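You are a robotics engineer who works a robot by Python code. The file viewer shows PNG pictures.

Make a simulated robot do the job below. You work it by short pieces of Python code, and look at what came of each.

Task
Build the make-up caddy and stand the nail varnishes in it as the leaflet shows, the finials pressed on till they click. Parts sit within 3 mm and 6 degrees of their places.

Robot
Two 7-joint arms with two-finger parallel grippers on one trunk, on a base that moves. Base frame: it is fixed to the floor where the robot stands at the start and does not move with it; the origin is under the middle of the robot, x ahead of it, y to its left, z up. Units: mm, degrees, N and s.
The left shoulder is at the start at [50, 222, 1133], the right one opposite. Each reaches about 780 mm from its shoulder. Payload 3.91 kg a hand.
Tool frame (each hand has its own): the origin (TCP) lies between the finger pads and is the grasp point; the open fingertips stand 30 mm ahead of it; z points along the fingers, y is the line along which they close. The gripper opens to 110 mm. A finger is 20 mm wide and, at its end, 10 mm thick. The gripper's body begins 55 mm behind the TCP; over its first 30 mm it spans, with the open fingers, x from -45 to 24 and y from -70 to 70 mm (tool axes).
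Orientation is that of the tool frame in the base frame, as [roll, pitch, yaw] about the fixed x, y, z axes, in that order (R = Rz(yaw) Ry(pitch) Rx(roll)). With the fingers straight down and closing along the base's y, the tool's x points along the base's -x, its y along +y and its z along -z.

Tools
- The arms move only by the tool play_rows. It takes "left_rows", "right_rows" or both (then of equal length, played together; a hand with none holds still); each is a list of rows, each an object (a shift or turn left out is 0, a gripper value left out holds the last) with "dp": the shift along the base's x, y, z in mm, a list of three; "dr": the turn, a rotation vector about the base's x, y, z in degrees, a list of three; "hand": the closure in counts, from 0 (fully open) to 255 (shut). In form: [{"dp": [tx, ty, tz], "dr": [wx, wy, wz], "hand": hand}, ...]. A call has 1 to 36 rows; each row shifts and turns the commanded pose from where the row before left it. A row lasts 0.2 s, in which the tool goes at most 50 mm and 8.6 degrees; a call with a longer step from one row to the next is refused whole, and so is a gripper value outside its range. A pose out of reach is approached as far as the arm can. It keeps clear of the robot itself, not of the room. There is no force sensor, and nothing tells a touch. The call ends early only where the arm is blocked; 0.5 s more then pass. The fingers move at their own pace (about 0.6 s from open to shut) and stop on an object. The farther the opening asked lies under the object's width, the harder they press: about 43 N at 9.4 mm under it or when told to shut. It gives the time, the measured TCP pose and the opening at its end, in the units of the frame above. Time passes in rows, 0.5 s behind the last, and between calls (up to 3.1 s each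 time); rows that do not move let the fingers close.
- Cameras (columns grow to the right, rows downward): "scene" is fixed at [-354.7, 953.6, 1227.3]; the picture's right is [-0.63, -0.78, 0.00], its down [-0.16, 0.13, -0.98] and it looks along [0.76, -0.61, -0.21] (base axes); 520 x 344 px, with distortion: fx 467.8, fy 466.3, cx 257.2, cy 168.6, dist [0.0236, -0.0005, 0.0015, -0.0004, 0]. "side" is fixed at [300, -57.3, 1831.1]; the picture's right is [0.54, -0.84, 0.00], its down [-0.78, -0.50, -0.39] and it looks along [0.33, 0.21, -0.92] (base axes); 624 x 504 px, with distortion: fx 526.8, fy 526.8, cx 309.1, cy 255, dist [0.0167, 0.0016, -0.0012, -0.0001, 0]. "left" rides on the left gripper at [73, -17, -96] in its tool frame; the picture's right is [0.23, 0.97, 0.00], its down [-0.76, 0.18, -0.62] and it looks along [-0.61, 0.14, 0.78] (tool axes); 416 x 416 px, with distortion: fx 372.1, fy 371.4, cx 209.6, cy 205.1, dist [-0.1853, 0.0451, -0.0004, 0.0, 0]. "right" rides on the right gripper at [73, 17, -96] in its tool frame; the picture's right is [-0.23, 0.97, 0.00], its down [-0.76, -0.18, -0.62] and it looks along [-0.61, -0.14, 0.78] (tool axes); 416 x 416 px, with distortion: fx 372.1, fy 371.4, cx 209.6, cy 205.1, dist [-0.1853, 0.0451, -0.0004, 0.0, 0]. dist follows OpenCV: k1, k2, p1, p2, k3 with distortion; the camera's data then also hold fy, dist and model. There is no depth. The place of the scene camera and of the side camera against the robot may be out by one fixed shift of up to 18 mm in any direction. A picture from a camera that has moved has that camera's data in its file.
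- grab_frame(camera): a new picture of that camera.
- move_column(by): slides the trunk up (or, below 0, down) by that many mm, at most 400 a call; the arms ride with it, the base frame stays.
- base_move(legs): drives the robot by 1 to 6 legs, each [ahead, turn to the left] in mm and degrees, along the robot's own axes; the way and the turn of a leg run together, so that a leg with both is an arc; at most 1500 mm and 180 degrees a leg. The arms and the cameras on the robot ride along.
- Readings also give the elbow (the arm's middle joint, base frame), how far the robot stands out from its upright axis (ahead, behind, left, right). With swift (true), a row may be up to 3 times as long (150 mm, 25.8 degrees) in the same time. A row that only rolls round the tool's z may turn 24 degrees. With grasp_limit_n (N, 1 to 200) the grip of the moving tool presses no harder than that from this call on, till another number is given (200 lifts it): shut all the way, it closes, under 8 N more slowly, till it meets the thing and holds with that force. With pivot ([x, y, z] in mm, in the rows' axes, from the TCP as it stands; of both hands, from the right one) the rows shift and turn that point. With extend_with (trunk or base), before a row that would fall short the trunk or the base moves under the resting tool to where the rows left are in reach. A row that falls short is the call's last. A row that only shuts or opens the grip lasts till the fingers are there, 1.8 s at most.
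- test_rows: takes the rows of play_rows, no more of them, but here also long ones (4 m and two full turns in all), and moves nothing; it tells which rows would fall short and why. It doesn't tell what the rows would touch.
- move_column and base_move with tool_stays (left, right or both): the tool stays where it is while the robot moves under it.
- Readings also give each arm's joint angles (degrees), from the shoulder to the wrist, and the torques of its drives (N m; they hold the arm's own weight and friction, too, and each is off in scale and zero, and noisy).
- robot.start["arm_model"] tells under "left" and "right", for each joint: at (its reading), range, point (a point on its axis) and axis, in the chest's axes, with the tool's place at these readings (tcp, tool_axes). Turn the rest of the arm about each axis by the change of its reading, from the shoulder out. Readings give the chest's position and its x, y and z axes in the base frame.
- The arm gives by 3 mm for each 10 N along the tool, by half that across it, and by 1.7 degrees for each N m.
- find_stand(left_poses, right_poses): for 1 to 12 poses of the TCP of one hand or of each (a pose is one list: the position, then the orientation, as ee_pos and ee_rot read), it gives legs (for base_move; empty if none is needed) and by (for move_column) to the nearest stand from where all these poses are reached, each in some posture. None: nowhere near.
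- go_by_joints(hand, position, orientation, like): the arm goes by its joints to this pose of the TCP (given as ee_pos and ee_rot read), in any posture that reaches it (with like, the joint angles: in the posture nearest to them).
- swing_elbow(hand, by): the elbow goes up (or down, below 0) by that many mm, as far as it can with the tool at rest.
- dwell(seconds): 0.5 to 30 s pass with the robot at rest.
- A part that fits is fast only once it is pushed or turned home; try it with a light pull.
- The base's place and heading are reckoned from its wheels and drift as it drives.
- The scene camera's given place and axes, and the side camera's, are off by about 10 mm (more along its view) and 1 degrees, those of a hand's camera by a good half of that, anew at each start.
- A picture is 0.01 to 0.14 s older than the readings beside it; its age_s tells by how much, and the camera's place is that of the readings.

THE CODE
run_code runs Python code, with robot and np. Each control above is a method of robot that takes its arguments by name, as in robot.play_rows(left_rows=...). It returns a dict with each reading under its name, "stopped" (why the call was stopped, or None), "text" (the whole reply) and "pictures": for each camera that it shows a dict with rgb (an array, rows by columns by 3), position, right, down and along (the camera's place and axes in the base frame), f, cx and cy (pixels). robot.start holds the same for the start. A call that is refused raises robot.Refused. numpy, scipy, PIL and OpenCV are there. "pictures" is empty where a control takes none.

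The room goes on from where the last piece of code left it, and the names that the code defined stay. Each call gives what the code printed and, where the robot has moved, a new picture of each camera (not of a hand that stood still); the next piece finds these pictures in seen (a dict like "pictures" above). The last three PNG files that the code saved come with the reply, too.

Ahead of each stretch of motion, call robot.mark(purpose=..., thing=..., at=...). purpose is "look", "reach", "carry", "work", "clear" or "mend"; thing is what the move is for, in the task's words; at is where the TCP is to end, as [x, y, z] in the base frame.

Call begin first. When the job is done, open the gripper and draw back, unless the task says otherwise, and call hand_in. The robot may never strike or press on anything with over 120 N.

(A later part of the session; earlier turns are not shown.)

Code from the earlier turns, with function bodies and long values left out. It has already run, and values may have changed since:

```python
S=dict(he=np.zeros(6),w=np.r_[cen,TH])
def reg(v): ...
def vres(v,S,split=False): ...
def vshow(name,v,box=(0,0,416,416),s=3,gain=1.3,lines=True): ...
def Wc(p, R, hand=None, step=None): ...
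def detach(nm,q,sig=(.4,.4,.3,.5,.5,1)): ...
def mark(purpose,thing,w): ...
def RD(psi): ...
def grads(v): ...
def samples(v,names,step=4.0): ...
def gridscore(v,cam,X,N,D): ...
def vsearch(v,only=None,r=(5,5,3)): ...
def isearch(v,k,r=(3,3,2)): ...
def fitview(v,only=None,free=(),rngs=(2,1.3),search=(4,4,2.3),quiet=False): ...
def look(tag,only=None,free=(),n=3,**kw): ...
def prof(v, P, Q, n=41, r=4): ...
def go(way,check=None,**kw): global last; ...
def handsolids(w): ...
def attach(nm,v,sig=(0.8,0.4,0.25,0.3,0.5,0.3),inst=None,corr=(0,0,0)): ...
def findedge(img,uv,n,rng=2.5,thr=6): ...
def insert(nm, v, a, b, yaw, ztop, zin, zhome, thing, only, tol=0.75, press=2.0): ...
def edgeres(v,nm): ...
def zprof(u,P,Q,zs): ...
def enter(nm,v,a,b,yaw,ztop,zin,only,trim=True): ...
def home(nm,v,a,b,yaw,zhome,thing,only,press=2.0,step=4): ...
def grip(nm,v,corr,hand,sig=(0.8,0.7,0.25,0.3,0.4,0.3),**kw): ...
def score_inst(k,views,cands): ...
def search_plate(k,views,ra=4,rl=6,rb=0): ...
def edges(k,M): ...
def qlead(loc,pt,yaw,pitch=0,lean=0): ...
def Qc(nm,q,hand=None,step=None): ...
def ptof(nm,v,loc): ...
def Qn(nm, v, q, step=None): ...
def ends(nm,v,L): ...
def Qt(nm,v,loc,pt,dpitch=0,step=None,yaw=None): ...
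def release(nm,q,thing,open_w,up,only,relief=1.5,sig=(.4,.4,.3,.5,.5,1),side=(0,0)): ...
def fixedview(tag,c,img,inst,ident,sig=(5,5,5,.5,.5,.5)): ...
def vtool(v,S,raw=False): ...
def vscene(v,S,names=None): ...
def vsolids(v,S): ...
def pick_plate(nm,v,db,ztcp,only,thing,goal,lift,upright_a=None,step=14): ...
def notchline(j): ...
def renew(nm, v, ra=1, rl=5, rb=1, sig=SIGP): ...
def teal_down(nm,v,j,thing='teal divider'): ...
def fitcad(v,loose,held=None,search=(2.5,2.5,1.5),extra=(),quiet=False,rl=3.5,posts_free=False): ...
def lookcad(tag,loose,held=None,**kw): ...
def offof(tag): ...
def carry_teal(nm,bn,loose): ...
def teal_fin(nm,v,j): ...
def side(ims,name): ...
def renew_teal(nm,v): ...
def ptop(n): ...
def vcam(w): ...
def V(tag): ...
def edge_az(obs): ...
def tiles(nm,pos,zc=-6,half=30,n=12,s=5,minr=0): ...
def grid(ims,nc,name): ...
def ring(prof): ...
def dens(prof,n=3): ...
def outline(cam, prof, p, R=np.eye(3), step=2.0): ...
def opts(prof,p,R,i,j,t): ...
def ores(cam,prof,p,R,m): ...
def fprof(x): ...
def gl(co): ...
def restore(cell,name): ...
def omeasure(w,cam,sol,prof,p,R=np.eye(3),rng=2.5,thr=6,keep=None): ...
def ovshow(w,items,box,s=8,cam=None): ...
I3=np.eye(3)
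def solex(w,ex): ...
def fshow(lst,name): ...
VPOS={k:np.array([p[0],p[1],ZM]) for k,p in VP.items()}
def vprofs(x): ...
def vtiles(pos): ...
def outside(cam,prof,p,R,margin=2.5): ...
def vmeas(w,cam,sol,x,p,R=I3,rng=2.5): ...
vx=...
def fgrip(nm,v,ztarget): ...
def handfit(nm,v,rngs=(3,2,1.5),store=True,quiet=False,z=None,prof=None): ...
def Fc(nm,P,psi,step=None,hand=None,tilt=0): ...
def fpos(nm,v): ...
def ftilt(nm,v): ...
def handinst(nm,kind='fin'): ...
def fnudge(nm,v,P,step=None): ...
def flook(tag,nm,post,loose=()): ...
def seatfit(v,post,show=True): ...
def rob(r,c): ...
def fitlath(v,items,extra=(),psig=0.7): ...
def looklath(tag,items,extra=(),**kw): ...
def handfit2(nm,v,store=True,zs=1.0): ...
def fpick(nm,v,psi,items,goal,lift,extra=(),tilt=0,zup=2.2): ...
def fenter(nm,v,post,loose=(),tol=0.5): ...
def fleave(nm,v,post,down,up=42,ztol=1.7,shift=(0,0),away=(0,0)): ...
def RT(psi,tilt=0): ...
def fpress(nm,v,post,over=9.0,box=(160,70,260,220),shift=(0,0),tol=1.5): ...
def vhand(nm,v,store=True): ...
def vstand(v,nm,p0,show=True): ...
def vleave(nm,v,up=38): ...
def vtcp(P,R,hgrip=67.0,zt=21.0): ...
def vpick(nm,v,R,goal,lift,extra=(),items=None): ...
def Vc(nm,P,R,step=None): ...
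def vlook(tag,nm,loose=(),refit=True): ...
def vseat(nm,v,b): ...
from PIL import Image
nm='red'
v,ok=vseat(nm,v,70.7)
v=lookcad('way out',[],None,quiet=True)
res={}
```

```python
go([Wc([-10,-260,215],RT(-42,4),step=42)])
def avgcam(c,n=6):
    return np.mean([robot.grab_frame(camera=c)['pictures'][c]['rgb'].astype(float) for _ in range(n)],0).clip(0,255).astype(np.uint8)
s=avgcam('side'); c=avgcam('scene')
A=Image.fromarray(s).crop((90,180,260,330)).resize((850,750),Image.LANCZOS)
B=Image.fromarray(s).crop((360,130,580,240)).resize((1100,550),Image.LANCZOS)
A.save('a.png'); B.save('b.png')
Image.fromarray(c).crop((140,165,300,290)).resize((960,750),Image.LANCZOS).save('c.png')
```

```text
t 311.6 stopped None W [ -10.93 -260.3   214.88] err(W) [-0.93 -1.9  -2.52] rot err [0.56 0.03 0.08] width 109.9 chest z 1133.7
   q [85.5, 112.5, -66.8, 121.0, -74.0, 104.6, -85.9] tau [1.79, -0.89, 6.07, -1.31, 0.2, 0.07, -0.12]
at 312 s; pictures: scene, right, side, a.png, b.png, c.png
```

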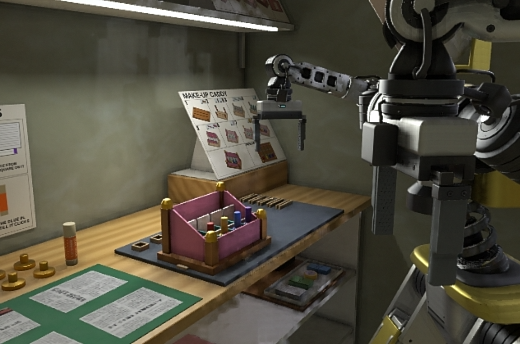

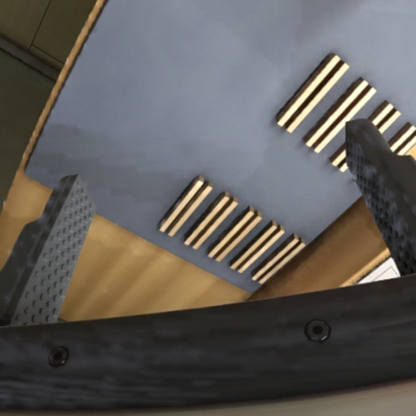

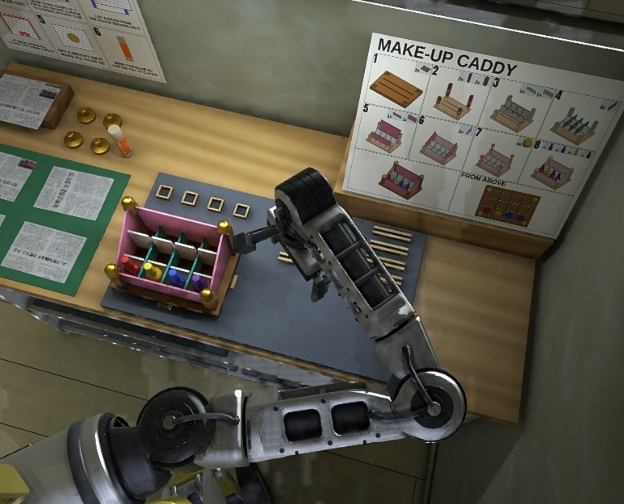

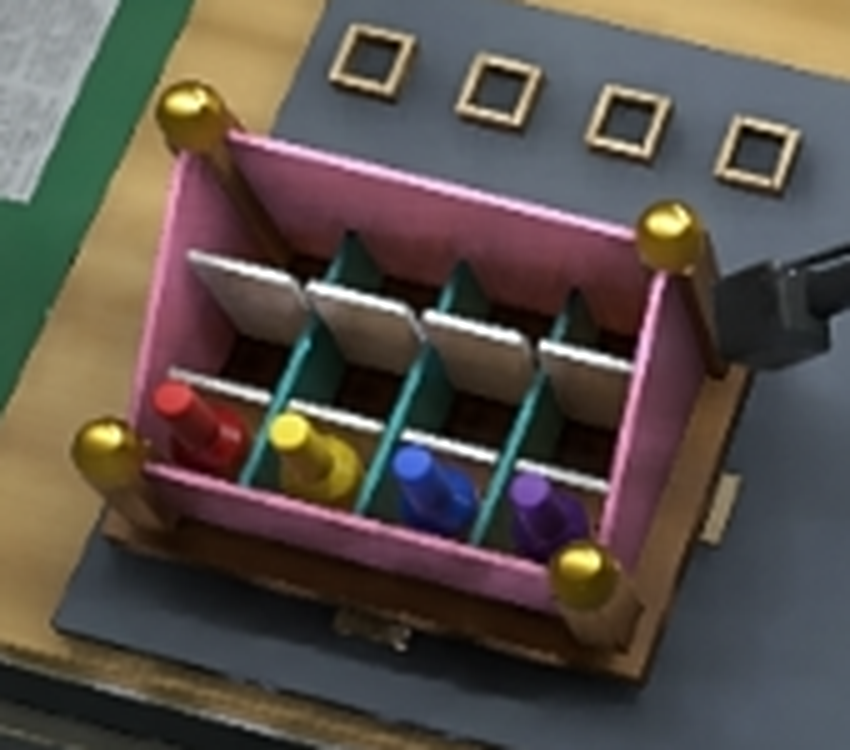

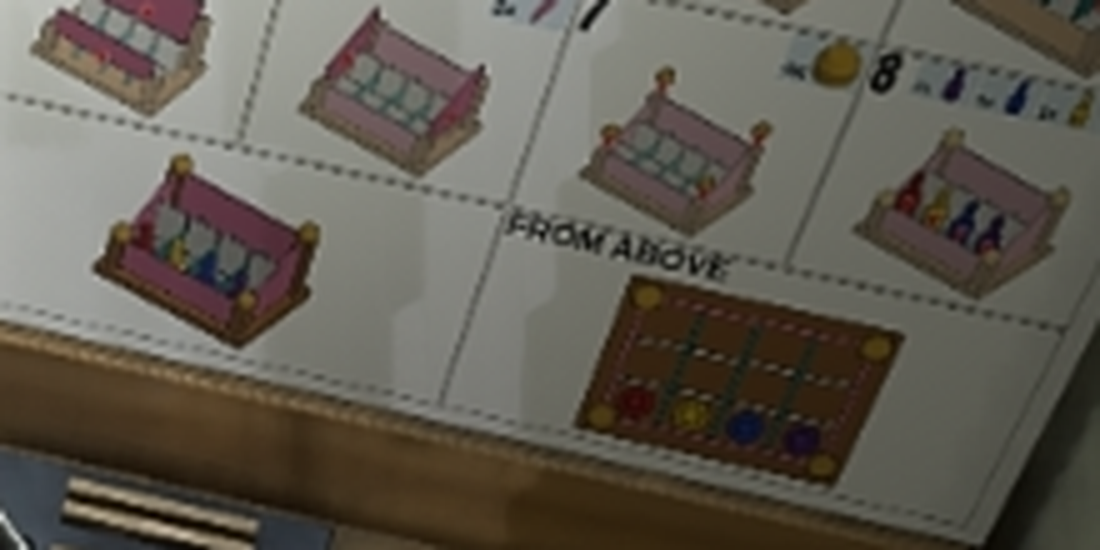

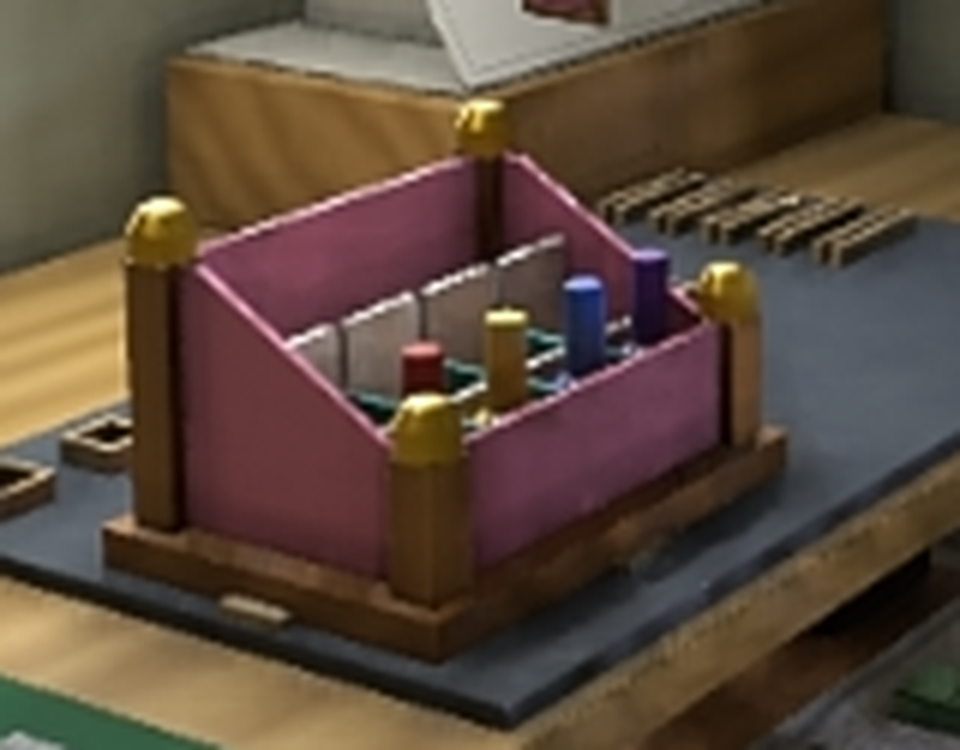

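Request:
hand_in()

```text
Handed in.
```

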